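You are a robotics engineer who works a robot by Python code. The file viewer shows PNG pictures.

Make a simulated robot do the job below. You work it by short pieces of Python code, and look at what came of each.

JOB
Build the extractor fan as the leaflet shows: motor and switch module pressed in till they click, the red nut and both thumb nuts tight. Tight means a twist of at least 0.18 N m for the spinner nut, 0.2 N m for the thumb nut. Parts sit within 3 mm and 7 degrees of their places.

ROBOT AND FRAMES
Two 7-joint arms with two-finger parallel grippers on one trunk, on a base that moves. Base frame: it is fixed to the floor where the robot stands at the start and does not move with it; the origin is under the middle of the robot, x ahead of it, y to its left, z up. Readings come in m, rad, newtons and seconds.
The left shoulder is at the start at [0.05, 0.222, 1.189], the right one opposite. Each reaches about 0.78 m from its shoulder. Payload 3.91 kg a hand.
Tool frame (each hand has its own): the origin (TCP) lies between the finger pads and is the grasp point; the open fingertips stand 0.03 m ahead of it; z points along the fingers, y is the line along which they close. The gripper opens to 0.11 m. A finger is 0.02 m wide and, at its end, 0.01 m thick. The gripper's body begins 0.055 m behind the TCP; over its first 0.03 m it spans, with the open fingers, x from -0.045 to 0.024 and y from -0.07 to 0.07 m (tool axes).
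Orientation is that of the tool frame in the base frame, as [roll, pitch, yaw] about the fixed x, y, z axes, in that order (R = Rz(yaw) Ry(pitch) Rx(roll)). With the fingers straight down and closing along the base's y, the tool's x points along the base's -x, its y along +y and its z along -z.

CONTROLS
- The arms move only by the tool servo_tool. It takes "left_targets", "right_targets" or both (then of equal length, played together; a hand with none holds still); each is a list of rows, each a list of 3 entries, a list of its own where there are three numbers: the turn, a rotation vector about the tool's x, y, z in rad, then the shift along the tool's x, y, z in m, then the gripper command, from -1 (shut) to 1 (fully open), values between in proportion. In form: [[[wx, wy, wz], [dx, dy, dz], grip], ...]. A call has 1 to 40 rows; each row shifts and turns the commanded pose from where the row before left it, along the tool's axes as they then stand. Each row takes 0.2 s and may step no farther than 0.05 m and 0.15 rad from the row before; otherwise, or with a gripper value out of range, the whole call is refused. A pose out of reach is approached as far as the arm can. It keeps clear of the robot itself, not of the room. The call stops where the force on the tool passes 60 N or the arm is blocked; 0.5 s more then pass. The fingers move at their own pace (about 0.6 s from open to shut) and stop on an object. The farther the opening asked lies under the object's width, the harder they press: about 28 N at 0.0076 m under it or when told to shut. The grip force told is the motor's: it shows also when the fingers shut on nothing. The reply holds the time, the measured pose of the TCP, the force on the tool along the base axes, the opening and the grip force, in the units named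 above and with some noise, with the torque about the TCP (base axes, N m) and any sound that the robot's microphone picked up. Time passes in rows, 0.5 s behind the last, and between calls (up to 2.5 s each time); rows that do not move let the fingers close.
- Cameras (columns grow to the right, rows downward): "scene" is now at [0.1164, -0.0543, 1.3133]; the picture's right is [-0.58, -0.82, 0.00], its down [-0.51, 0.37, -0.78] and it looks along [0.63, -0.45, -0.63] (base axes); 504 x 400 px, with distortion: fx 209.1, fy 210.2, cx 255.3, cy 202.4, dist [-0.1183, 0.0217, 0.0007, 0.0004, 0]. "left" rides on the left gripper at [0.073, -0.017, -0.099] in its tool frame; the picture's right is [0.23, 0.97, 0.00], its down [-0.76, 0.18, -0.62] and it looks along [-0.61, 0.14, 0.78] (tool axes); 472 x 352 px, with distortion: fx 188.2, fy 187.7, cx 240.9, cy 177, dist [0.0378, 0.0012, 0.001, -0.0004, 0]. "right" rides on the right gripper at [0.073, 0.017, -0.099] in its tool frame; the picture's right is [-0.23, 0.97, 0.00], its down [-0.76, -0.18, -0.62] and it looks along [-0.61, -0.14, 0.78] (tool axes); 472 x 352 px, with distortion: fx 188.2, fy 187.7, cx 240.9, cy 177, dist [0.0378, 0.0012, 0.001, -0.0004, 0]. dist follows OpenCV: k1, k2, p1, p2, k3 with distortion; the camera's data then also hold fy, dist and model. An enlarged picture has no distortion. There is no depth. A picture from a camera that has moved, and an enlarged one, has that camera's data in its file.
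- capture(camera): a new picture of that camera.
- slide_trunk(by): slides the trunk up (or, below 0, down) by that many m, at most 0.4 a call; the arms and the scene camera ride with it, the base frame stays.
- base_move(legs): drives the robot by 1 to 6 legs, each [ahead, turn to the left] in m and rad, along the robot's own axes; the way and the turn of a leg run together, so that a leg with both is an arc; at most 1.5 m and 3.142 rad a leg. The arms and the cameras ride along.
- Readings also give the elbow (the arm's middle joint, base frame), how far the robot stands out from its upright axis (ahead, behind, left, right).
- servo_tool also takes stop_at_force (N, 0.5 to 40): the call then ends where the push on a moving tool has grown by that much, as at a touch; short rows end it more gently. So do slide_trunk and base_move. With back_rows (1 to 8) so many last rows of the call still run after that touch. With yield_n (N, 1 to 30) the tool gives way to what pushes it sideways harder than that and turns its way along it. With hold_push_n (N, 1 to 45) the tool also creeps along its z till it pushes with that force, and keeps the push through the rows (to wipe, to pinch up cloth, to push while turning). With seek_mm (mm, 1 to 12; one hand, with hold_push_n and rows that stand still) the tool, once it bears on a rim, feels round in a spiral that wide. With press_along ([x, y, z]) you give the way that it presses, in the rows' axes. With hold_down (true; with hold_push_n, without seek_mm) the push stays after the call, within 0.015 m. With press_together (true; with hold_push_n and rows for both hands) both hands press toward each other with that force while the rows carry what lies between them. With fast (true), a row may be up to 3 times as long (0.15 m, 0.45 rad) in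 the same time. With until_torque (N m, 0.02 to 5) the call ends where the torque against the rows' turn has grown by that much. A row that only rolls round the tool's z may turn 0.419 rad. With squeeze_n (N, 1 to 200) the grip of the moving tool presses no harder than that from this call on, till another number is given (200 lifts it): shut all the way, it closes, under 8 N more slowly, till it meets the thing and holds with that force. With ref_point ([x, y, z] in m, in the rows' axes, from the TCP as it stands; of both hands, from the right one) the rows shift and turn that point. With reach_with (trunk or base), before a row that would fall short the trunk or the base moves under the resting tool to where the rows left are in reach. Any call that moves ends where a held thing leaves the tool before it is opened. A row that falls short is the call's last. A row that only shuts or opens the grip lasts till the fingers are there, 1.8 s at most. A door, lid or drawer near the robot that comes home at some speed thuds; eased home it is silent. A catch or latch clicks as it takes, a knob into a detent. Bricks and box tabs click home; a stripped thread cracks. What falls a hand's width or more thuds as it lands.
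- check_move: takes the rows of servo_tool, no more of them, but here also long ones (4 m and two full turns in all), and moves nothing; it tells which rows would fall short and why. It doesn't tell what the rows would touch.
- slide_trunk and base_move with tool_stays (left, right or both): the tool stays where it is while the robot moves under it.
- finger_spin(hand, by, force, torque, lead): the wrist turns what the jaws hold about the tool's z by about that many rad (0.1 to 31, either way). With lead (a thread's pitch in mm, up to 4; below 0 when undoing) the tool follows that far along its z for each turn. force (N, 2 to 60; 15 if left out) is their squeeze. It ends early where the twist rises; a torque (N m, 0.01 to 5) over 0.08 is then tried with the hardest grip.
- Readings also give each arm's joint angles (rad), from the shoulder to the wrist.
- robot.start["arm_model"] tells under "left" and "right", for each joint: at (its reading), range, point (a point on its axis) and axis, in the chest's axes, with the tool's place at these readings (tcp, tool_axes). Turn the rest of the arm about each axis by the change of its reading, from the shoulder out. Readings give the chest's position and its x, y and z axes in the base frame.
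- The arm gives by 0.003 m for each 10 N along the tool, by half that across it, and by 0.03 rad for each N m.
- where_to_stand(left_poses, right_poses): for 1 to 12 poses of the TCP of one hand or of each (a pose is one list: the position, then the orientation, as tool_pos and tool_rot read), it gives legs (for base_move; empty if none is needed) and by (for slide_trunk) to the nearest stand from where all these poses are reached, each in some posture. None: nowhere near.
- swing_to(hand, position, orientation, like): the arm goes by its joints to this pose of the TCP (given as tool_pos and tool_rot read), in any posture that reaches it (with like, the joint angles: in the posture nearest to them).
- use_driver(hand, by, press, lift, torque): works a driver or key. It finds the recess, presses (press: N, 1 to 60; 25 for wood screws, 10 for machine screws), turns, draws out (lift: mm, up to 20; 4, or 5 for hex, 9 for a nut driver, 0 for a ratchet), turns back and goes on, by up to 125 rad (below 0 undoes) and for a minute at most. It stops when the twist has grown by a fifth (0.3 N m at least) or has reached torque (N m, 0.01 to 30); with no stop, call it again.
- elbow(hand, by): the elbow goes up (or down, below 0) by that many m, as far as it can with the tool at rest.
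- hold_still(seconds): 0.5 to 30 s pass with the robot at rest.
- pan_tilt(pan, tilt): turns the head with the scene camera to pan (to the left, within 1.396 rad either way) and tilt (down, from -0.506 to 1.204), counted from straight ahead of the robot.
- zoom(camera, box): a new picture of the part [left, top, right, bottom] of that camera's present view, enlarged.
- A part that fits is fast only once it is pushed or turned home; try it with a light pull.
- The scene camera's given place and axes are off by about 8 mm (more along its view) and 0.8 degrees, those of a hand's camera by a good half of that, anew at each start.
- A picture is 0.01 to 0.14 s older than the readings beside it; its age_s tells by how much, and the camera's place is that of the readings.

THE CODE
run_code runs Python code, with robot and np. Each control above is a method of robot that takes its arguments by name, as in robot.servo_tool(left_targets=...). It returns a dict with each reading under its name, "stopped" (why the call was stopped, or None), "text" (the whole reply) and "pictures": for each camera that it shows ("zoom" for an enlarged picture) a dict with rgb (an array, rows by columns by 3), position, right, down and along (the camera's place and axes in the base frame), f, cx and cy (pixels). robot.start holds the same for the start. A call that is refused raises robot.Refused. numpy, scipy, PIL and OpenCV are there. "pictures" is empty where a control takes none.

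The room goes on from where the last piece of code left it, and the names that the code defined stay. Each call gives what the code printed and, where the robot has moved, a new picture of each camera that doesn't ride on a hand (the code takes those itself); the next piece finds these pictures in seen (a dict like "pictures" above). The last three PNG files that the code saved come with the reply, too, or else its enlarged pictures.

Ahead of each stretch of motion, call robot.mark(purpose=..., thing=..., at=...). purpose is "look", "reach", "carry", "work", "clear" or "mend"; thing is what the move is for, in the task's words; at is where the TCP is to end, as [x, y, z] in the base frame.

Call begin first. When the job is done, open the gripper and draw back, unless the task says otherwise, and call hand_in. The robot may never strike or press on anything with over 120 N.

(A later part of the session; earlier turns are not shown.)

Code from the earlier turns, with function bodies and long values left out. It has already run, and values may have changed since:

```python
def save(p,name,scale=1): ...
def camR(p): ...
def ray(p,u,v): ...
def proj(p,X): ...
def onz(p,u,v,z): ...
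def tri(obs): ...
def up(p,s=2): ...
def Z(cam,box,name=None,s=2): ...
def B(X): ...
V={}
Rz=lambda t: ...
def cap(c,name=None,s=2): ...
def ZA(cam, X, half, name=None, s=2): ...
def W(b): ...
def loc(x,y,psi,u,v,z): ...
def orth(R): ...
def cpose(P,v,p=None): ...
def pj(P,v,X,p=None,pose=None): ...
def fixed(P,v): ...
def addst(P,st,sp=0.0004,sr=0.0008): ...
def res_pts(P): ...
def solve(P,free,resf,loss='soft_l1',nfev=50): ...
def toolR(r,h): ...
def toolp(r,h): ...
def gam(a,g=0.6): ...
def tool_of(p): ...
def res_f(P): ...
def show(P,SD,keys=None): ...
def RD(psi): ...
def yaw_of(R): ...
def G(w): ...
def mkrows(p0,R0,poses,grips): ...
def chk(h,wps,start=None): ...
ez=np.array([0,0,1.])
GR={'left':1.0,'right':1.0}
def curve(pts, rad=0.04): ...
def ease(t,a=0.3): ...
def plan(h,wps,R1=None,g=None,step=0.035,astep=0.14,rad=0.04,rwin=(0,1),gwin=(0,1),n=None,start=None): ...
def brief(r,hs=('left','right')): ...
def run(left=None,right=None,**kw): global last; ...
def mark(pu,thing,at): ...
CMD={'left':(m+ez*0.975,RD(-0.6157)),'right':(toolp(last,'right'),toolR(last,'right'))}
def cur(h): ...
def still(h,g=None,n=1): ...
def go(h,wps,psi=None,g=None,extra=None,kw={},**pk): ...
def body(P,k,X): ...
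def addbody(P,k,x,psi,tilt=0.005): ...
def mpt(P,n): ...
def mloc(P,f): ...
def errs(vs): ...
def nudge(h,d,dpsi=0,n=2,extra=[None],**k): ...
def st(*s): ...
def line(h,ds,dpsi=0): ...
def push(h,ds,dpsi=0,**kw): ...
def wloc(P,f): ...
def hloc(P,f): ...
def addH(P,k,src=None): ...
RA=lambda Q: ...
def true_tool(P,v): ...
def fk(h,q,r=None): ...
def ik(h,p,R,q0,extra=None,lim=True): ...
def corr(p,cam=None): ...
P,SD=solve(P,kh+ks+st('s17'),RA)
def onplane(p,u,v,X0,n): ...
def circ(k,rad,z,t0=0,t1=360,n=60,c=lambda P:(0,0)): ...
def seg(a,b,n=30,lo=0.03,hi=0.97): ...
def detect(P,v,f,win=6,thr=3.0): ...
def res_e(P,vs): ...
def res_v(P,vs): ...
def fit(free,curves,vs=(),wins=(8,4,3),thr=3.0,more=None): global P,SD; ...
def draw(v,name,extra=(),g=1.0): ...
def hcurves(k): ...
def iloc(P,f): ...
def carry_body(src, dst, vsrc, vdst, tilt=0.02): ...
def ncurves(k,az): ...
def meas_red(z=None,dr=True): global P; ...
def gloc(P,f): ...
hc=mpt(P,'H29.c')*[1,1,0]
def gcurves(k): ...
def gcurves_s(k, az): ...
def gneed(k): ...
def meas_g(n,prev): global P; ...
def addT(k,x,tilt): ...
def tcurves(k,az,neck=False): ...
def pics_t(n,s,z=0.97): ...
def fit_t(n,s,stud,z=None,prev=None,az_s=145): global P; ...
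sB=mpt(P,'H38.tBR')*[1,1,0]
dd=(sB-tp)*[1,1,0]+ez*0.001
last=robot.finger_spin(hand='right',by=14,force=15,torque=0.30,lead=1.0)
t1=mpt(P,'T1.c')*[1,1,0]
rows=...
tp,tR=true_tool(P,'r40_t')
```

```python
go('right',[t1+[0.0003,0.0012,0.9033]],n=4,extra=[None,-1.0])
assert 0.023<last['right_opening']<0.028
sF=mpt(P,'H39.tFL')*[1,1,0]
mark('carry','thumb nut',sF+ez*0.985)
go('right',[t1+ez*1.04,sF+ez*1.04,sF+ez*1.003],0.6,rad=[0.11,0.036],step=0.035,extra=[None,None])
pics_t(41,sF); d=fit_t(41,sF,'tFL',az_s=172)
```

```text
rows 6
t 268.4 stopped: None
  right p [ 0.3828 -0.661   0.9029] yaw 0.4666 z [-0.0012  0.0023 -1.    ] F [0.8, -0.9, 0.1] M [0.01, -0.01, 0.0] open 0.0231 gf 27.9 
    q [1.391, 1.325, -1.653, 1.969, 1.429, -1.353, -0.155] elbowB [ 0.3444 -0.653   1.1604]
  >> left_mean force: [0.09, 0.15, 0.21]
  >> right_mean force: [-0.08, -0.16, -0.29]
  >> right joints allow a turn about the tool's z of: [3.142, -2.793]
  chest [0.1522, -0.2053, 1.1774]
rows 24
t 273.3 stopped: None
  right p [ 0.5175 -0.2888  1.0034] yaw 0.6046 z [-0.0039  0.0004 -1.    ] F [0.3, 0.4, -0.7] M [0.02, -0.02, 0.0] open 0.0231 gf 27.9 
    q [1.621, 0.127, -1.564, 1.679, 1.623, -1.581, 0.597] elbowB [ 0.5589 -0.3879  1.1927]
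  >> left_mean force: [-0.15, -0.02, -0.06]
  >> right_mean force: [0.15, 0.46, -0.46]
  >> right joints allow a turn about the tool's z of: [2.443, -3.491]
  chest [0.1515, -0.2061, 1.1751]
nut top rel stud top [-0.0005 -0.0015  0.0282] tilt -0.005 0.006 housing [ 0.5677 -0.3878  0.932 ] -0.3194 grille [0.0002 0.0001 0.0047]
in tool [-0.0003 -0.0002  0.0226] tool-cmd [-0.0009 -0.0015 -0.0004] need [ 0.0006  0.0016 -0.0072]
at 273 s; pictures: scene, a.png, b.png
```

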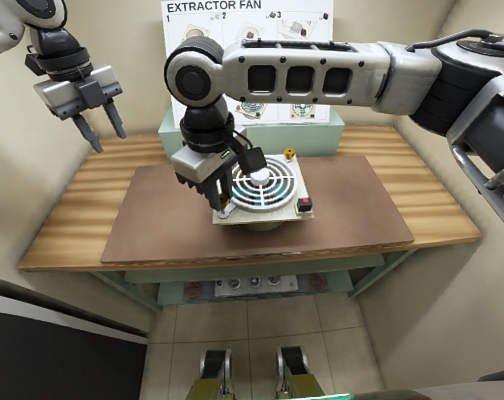

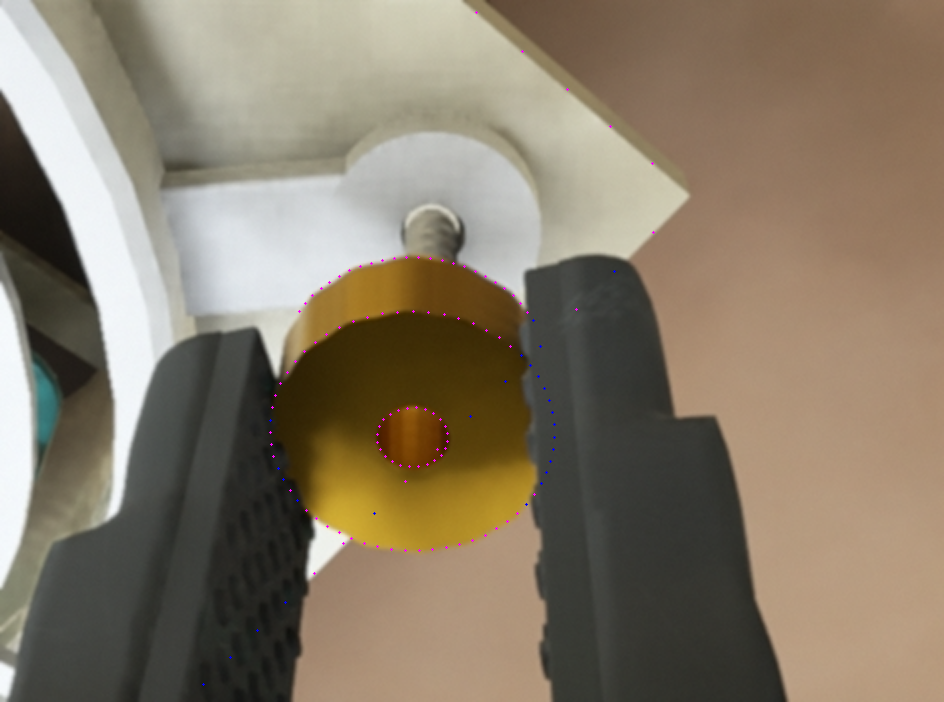

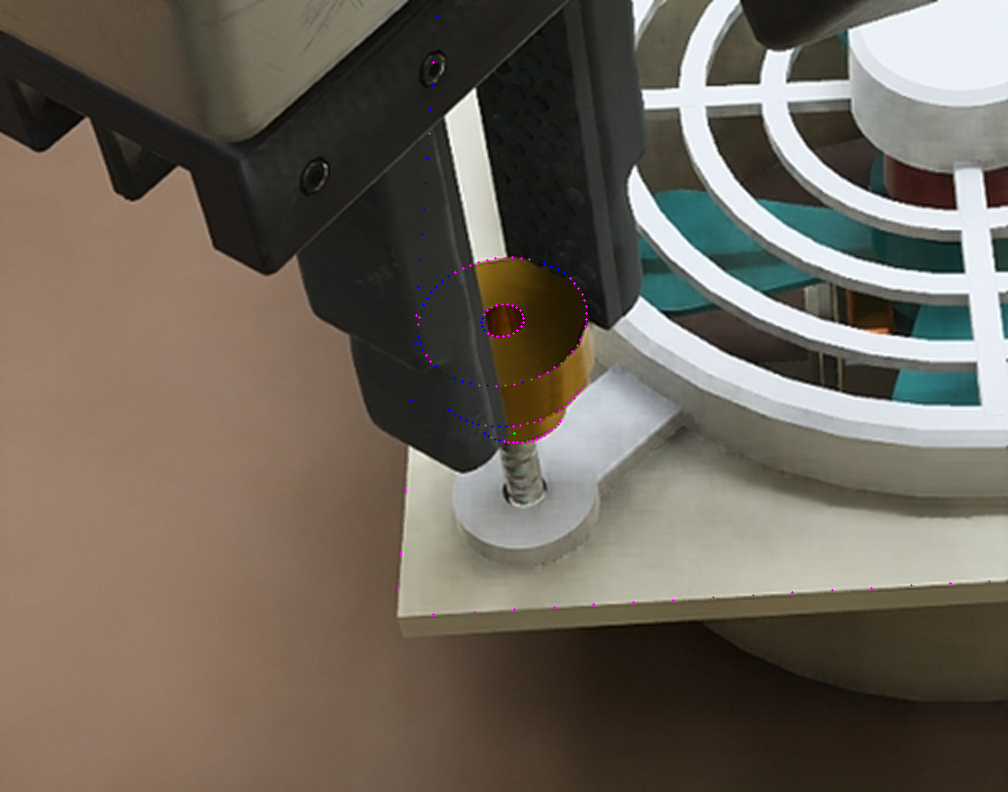

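```python
nudge('right',[d[0]*0.8,d[1]*0.8,-0.005])
pics_t(42,sF); d=fit_t(42,sF,'tFL',az_s=172)
assert np.linalg.norm(d[:2])<0.0013
r=push('right',[[d[0]*0.9,d[1]*0.9,-0.0005],[0,0,-0.001],[0,0,-0.002]]+[[0,0,-0.0025]]*6,stop_at_force=4)
pics_t(43,sF,0.96); d=fit_t(43,sF,'tFL',az_s=172)
```

```text
rows 3
t 274.0 stopped: None
  right p [ 0.5178 -0.2882  0.9992] yaw 0.6036 z [-0.0026  0.0002 -1.    ] F [-1.3, 0.2, -0.6] M [0.03, -0.02, 0.0] open 0.0231 gf 28.1 
    q [1.614, 0.122, -1.569, 1.676, 1.616, -1.576, 0.599] elbowB [ 0.5547 -0.3895  1.1888]
  >> right joints allow a turn about the tool's z of: [2.443, -3.491]
  chest [0.1515, -0.2061, 1.1751]
nut top rel stud top [ 0.0002 -0.0002  0.0244] tilt -0.003 0.006 housing [ 0.5677 -0.3879  0.9319] -0.3199 grille [0.0002 0.0002 0.0048]
in tool [-0.0003 -0.0002  0.0227] tool-cmd [-0.0006 -0.0016  0.0009] need [-0.0001  0.0003 -0.0034]
t 276.4 stopped: stopped in row 9 (right hand): the force on the tool changed by as much as was asked; the commanded pose now lies on the row's line, as far along as the tool got
  right p [ 0.5183 -0.2885  0.9846] yaw 0.6036 z [-0.002  -0.0006 -1.    ] F [0.0, 0.3, 0.8] M [-0.01, -0.02, -0.03] open 0.0231 gf 27.6 
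    q [1.588, 0.122, -1.588, 1.677, 1.588, -1.555, 0.6] elbowB [ 0.5568 -0.3854  1.1811]
  >> right joints allow a turn about the tool's z of: [2.443, -3.491]
  >> stopped in row 9 (right hand): the force on the tool changed by as much as was asked; the commanded pose now lies on the row's line, as far along as the tool got
  chest [0.1515, -0.2061, 1.175]
nut top rel stud top [0.0001 0.0001 0.0099] tilt -0.001 0.010 housing [ 0.5676 -0.3877  0.9319] -0.3180 grille [0.0001 0.0003 0.0048]
in tool [-0.0001 -0.0002  0.0224] tool-cmd [-0.0012  0.001  -0.0005] need [ 0.0001 -0.      0.0111]
at 276 s; pictures: scene, a.png, b.png
```

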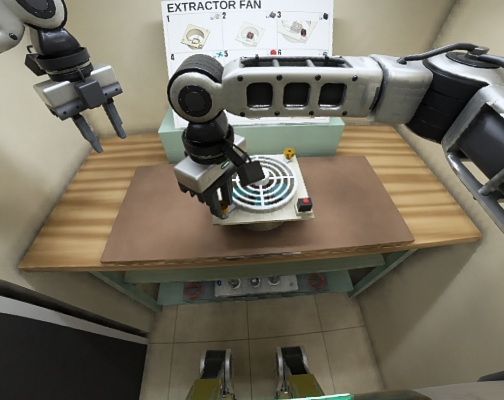

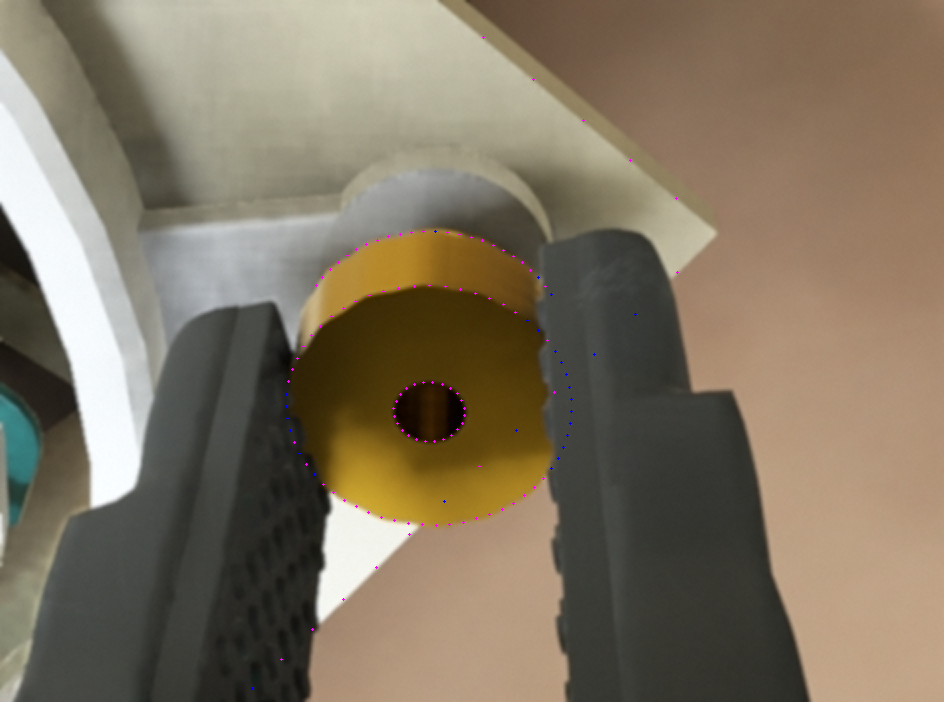

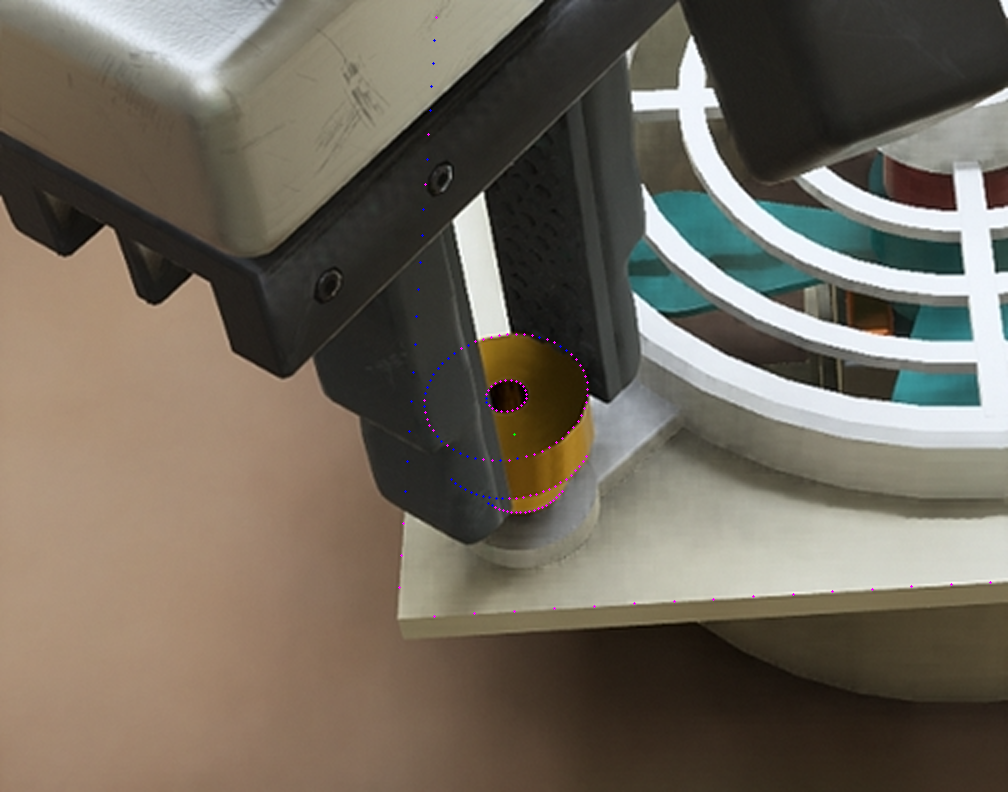

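```python
mark('work','thumb nut',sF+ez*0.981)
last=robot.finger_spin(hand='right',by=1.5,force=15,torque=0.30,lead=1.0); brief(last,['right'])
assert last['stopped'] is None
GR['right']=G(last['right_opening'])
run(right=[[[0,0,-0.4],[0,0,0],GR['right']] for _ in range(8)]+still('right'))
CMD['right']=(toolp(last,'right'),toolR(last,'right'))
pics_t(44,sF,0.96); d=fit_t(44,sF,'tFL',z=0.9617,az_s=172)
```

```text
t 280.6 stopped: None
  right p [ 0.5183 -0.2883  0.9845] yaw -0.8996 z [-0.003   0.0028 -1.    ] F [0.3, 0.0, -0.6] M [0.01, -0.02, 0.01] open 0.0376 gf 0.0 
    q [1.403, 0.108, -1.393, 1.677, 1.422, -1.744, 2.091] elbowB [ 0.5538 -0.3818  1.1289]
  >> left_mean force: [-0.3, -0.12, 0.08]
  >> right_mean force: [0.71, -0.35, 0.51]
  >> fingers rolled: 1.501
  >> strokes: 2
  chest [0.152, -0.2049, 1.1722]
t 282.7 stopped: None
  right p [ 0.5178 -0.2887  0.9847] yaw 2.3076 z [-0.0019 -0.0003 -1.    ] F [0.4, 1.3, 0.6] M [0.03, -0.01, 0.03] open 0.0376 gf 0.2 
    q [1.473, 0.12, -1.48, 1.681, 1.484, -1.662, -1.105] elbowB [ 0.5575 -0.3853  1.1505]
  >> right joints allow a turn about the tool's z of: [4.189, -1.745]
  chest [0.1524, -0.2057, 1.1782]
nut top rel stud top [0.     0.0001 0.0098] tilt -0.004 0.001 housing [ 0.5677 -0.3876  0.9319] -0.3176 grille [0.0001 0.0003 0.005 ]
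in tool [ 0.0002 -0.0008  0.0227] tool-cmd [-0.0012  0.0007 -0.0005] need [-0.      0.      0.0112]
at 283 s; pictures: scene, a.png, b.png
```

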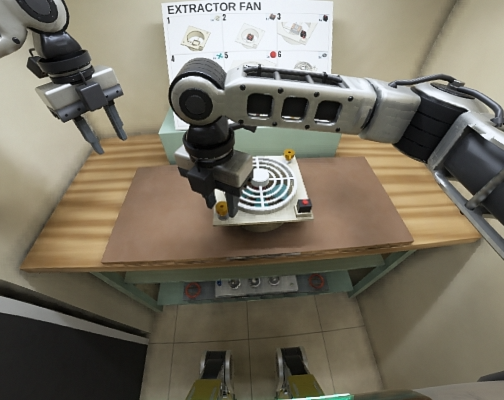

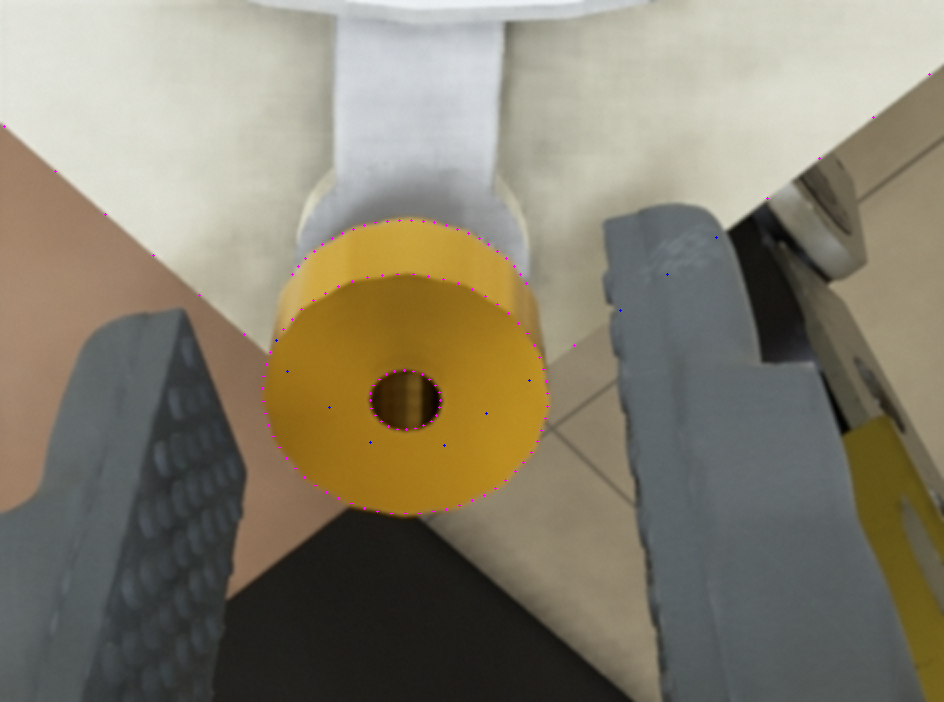

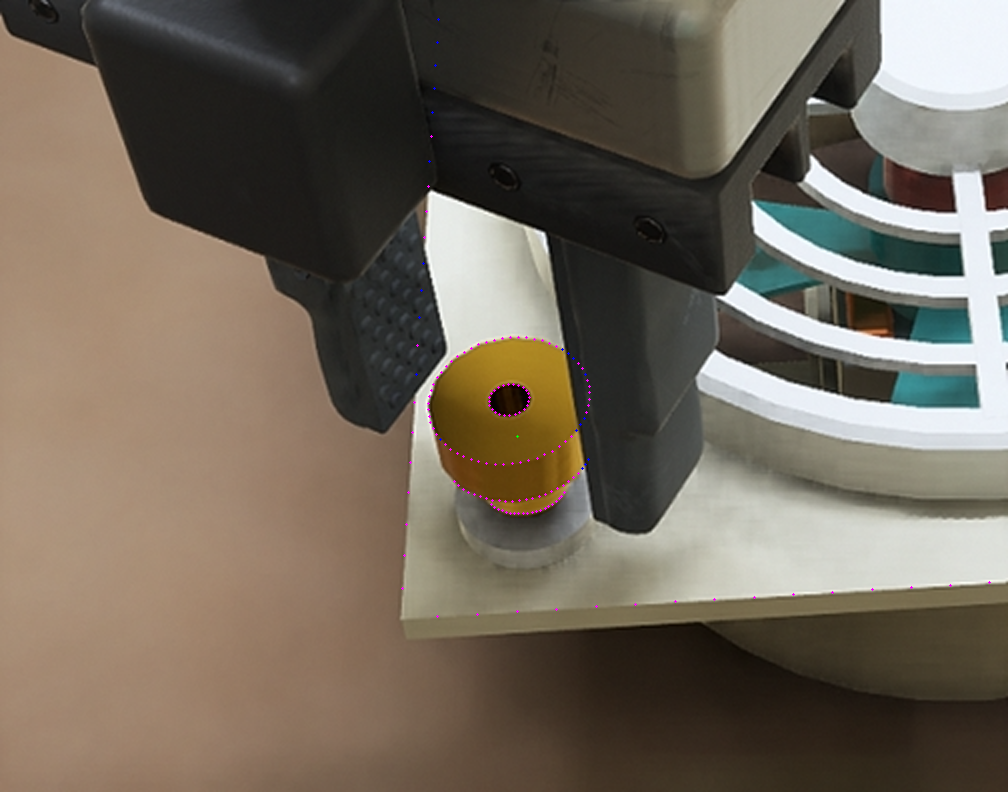

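```python
run(right=[[[0,0,0],[0.0002,-0.0006,0],G(0.032)]])
last=robot.finger_spin(hand='right',by=31,force=15,torque=0.30,lead=1.0); brief(last,['right'])
CMD['right']=(toolp(last,'right'),toolR(last,'right'))
pics_t(45,sF,0.958); d=fit_t(45,sF,'tFL',z=0.9582,az_s=172)
```

```text
t 283.5 stopped: None
  right p [ 0.5184 -0.2882  0.9845] yaw 2.3056 z [-0.001   0.0005 -1.    ] F [0.3, -0.6, 0.8] M [0.0, -0.02, 0.0] open 0.0315 gf 0.1 
    q [1.473, 0.117, -1.48, 1.677, 1.482, -1.66, -1.105] elbowB [ 0.5559 -0.3849  1.1543]
  >> right joints allow a turn about the tool's z of: [4.189, -1.745]
  chest [0.1523, -0.2057, 1.1782]
t 344.9 stopped: the twist at the wrist rose to the torque asked for
  right p [ 0.5191 -0.2861  0.9794] yaw 1.0376 z [ 0.0093 -0.0032 -1.    ] F [-0.5, 0.3, -0.5] M [0.0, 0.02, 0.01] open 0.0374 gf 0.0 
    q [1.272, 0.082, -1.288, 1.681, 1.283, -1.848, 0.129] elbowB [ 0.5473 -0.3748  1.0956]
  >> left_mean force: [-0.07, -0.13, -0.44]
  >> right_mean force: [0.05, -0.21, 0.05]
  >> fingers rolled: 24.225
  >> strokes: 11
  chest [0.1524, -0.2057, 1.1782]
nut top rel stud top [0.0001 0.0001 0.0059] tilt -0.006 0.004 housing [ 0.5678 -0.3876  0.9319] -0.3239 grille [0.0002 0.0003 0.0048]
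in tool [ 0.0002 -0.0002  0.0215] tool-cmd [-0.0012 -0.0008 -0.0002] need [-0.     -0.      0.0151]
at 345 s; pictures: scene, a.png, b.png
```

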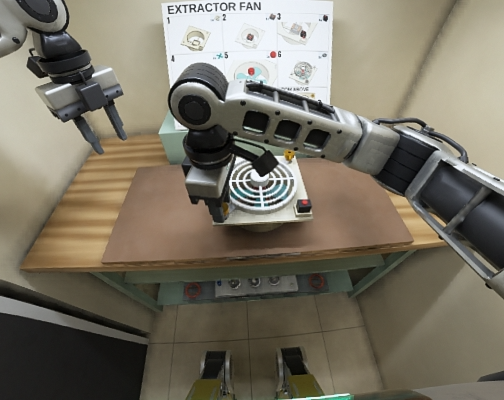

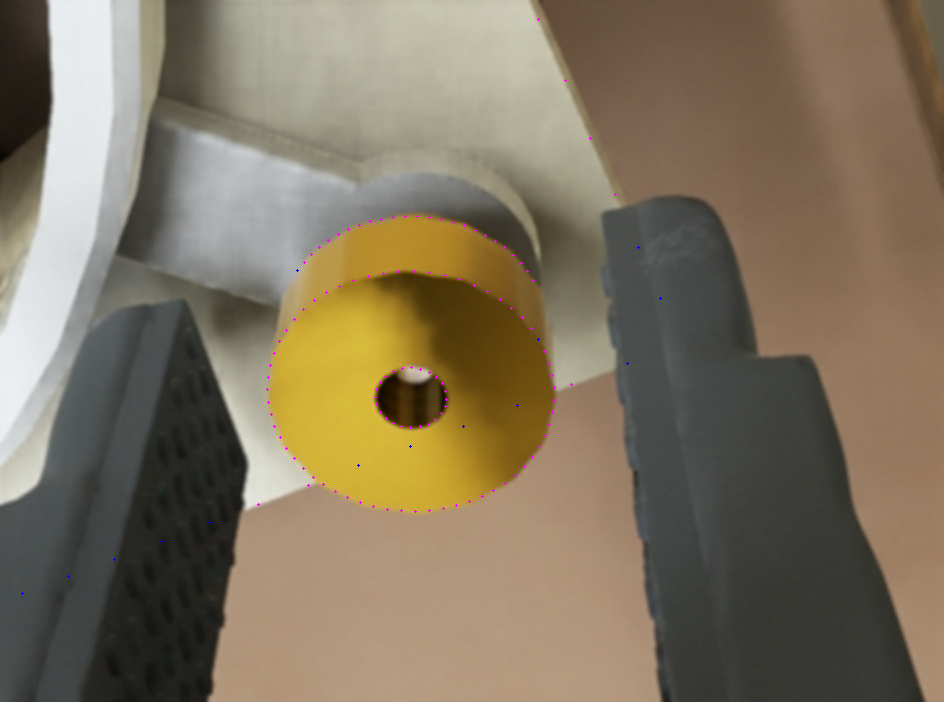

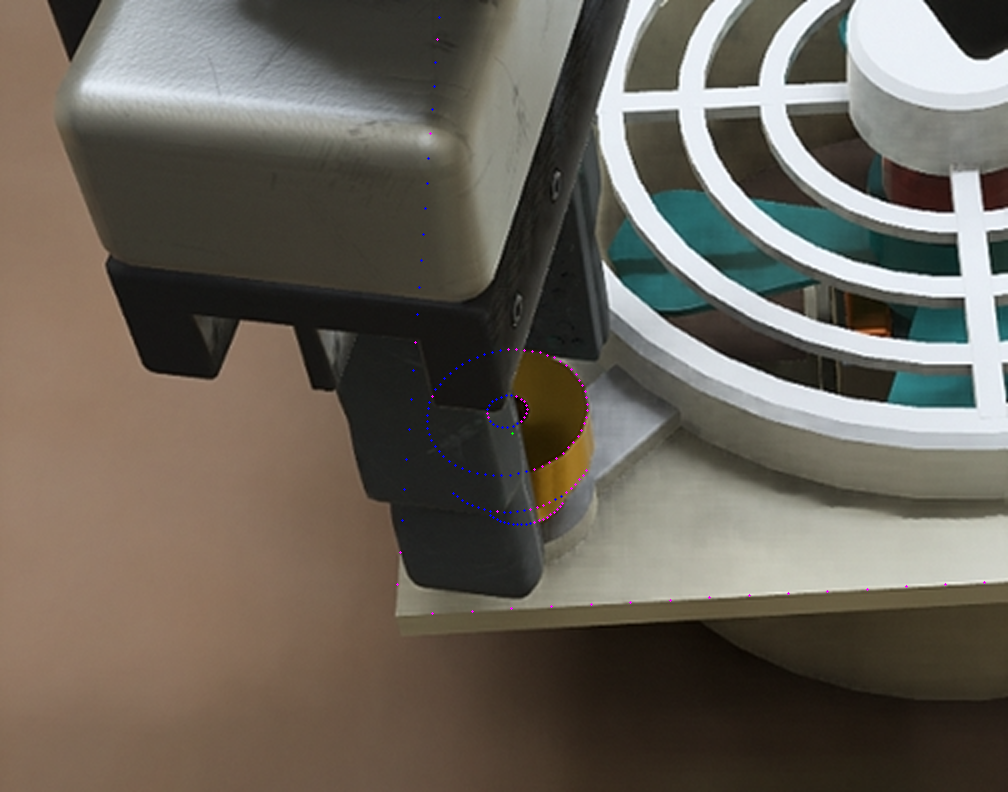

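```python
GR['right']=G(last['right_opening']); fin=W([0.60,-0.40,1.08])
rows=plan('right',[CMD['right'][0]+ez*0.09,fin],None,1.0,start=CMD['right'],rad=0.05,gwin=(0.3,0.8))
print(robot.check_move(right_targets=rows)['text'])
mark('clear','extractor fan',fin)
lr=[[[0,0,0],[0,0,0],float(g)] for g in np.linspace(GR['left'],1,len(rows))]
run(right=rows,left=lr)
V['s46_h']=Z('scene',[200,138,325,237],'a.png'); V['r46_h']=ZA('right',hc+ez*0.94,110,'b.png')
q=corr(V['s46_h']); Z('scene',[225,85,335,132],'c.png')
```

```text
every row is in reach
t 348.4 stopped: None
  left p [ 0.6905 -0.1156  1.0724] yaw -2.5566 z [-0.0075  0.0041 -1.    ] F [0.5, 0.5, -0.5] M [0.0, -0.01, -0.01] open 0.1098 gf 0.0 
    q [1.646, 0.885, -1.398, 1.597, 1.63, -1.805, -1.484] elbowB [0.4678 0.2933 1.1967]
  right p [ 0.4319 -0.5773  1.0805] yaw 1.0396 z [ 0.0151 -0.0031 -0.9999] F [-0.9, -0.1, -0.2] M [0.01, 0.0, -0.01] open 0.1099 gf 0.1 
    q [1.649, 1.052, -1.342, 1.991, 1.721, -1.815, -0.428] elbowB [ 0.4189 -0.6143  1.1949]
  >> left joints allow a turn about the tool's z of: [1.396, -4.363]
  >> right joints allow a turn about the tool's z of: [3.316, -2.443]
  chest [0.1521, -0.2058, 1.1775]
at 348 s; pictures: scene, a.png, b.png, c.png
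```

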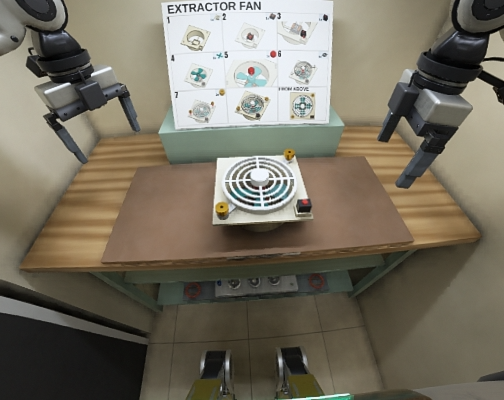

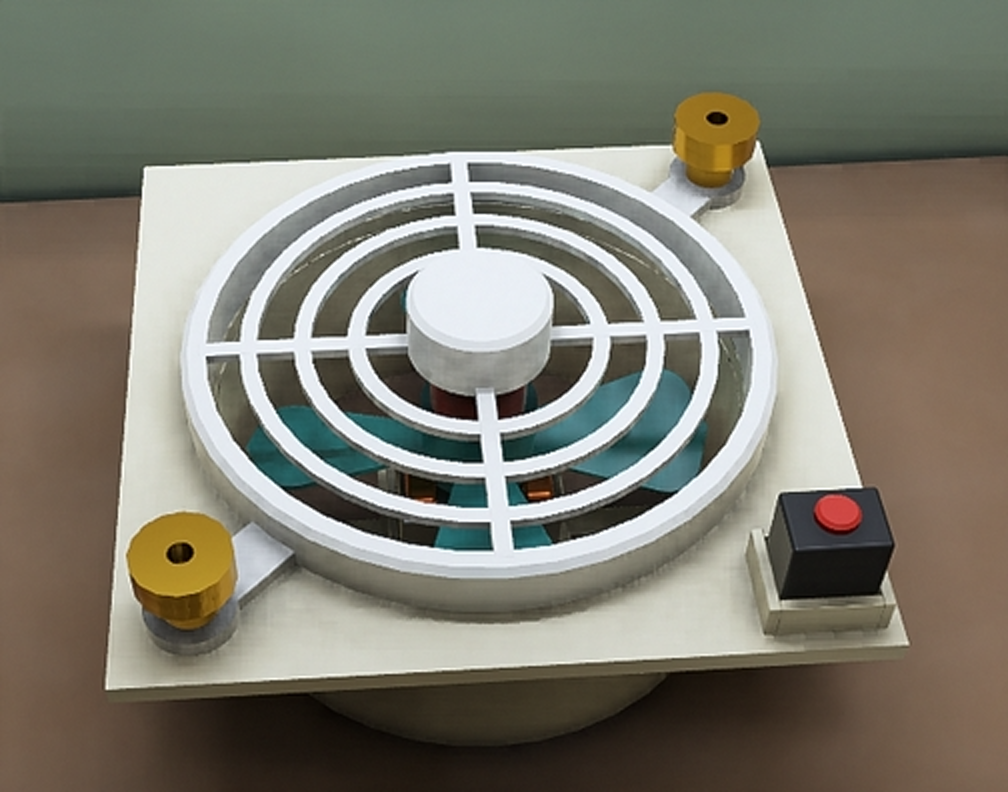

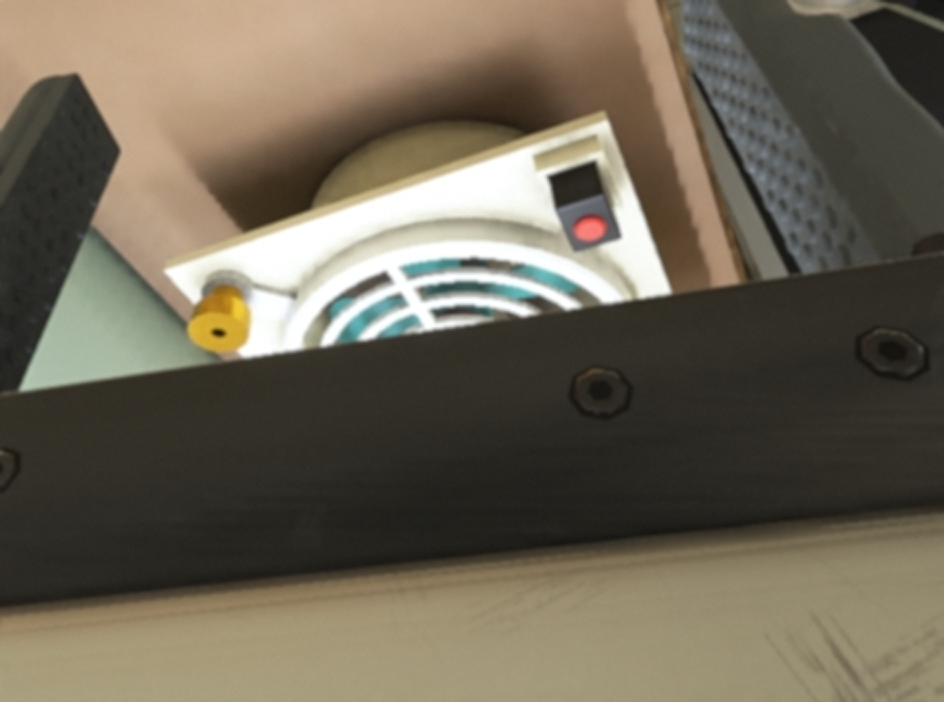

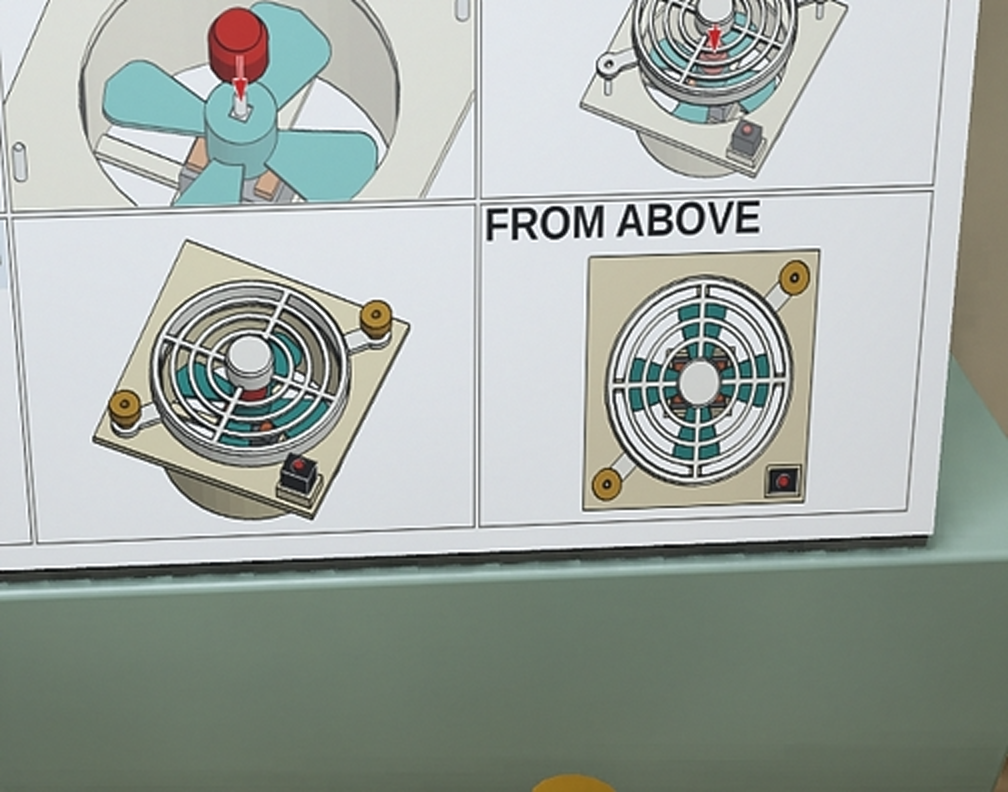

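Request:
hand_in()

```text
Handed in.
```

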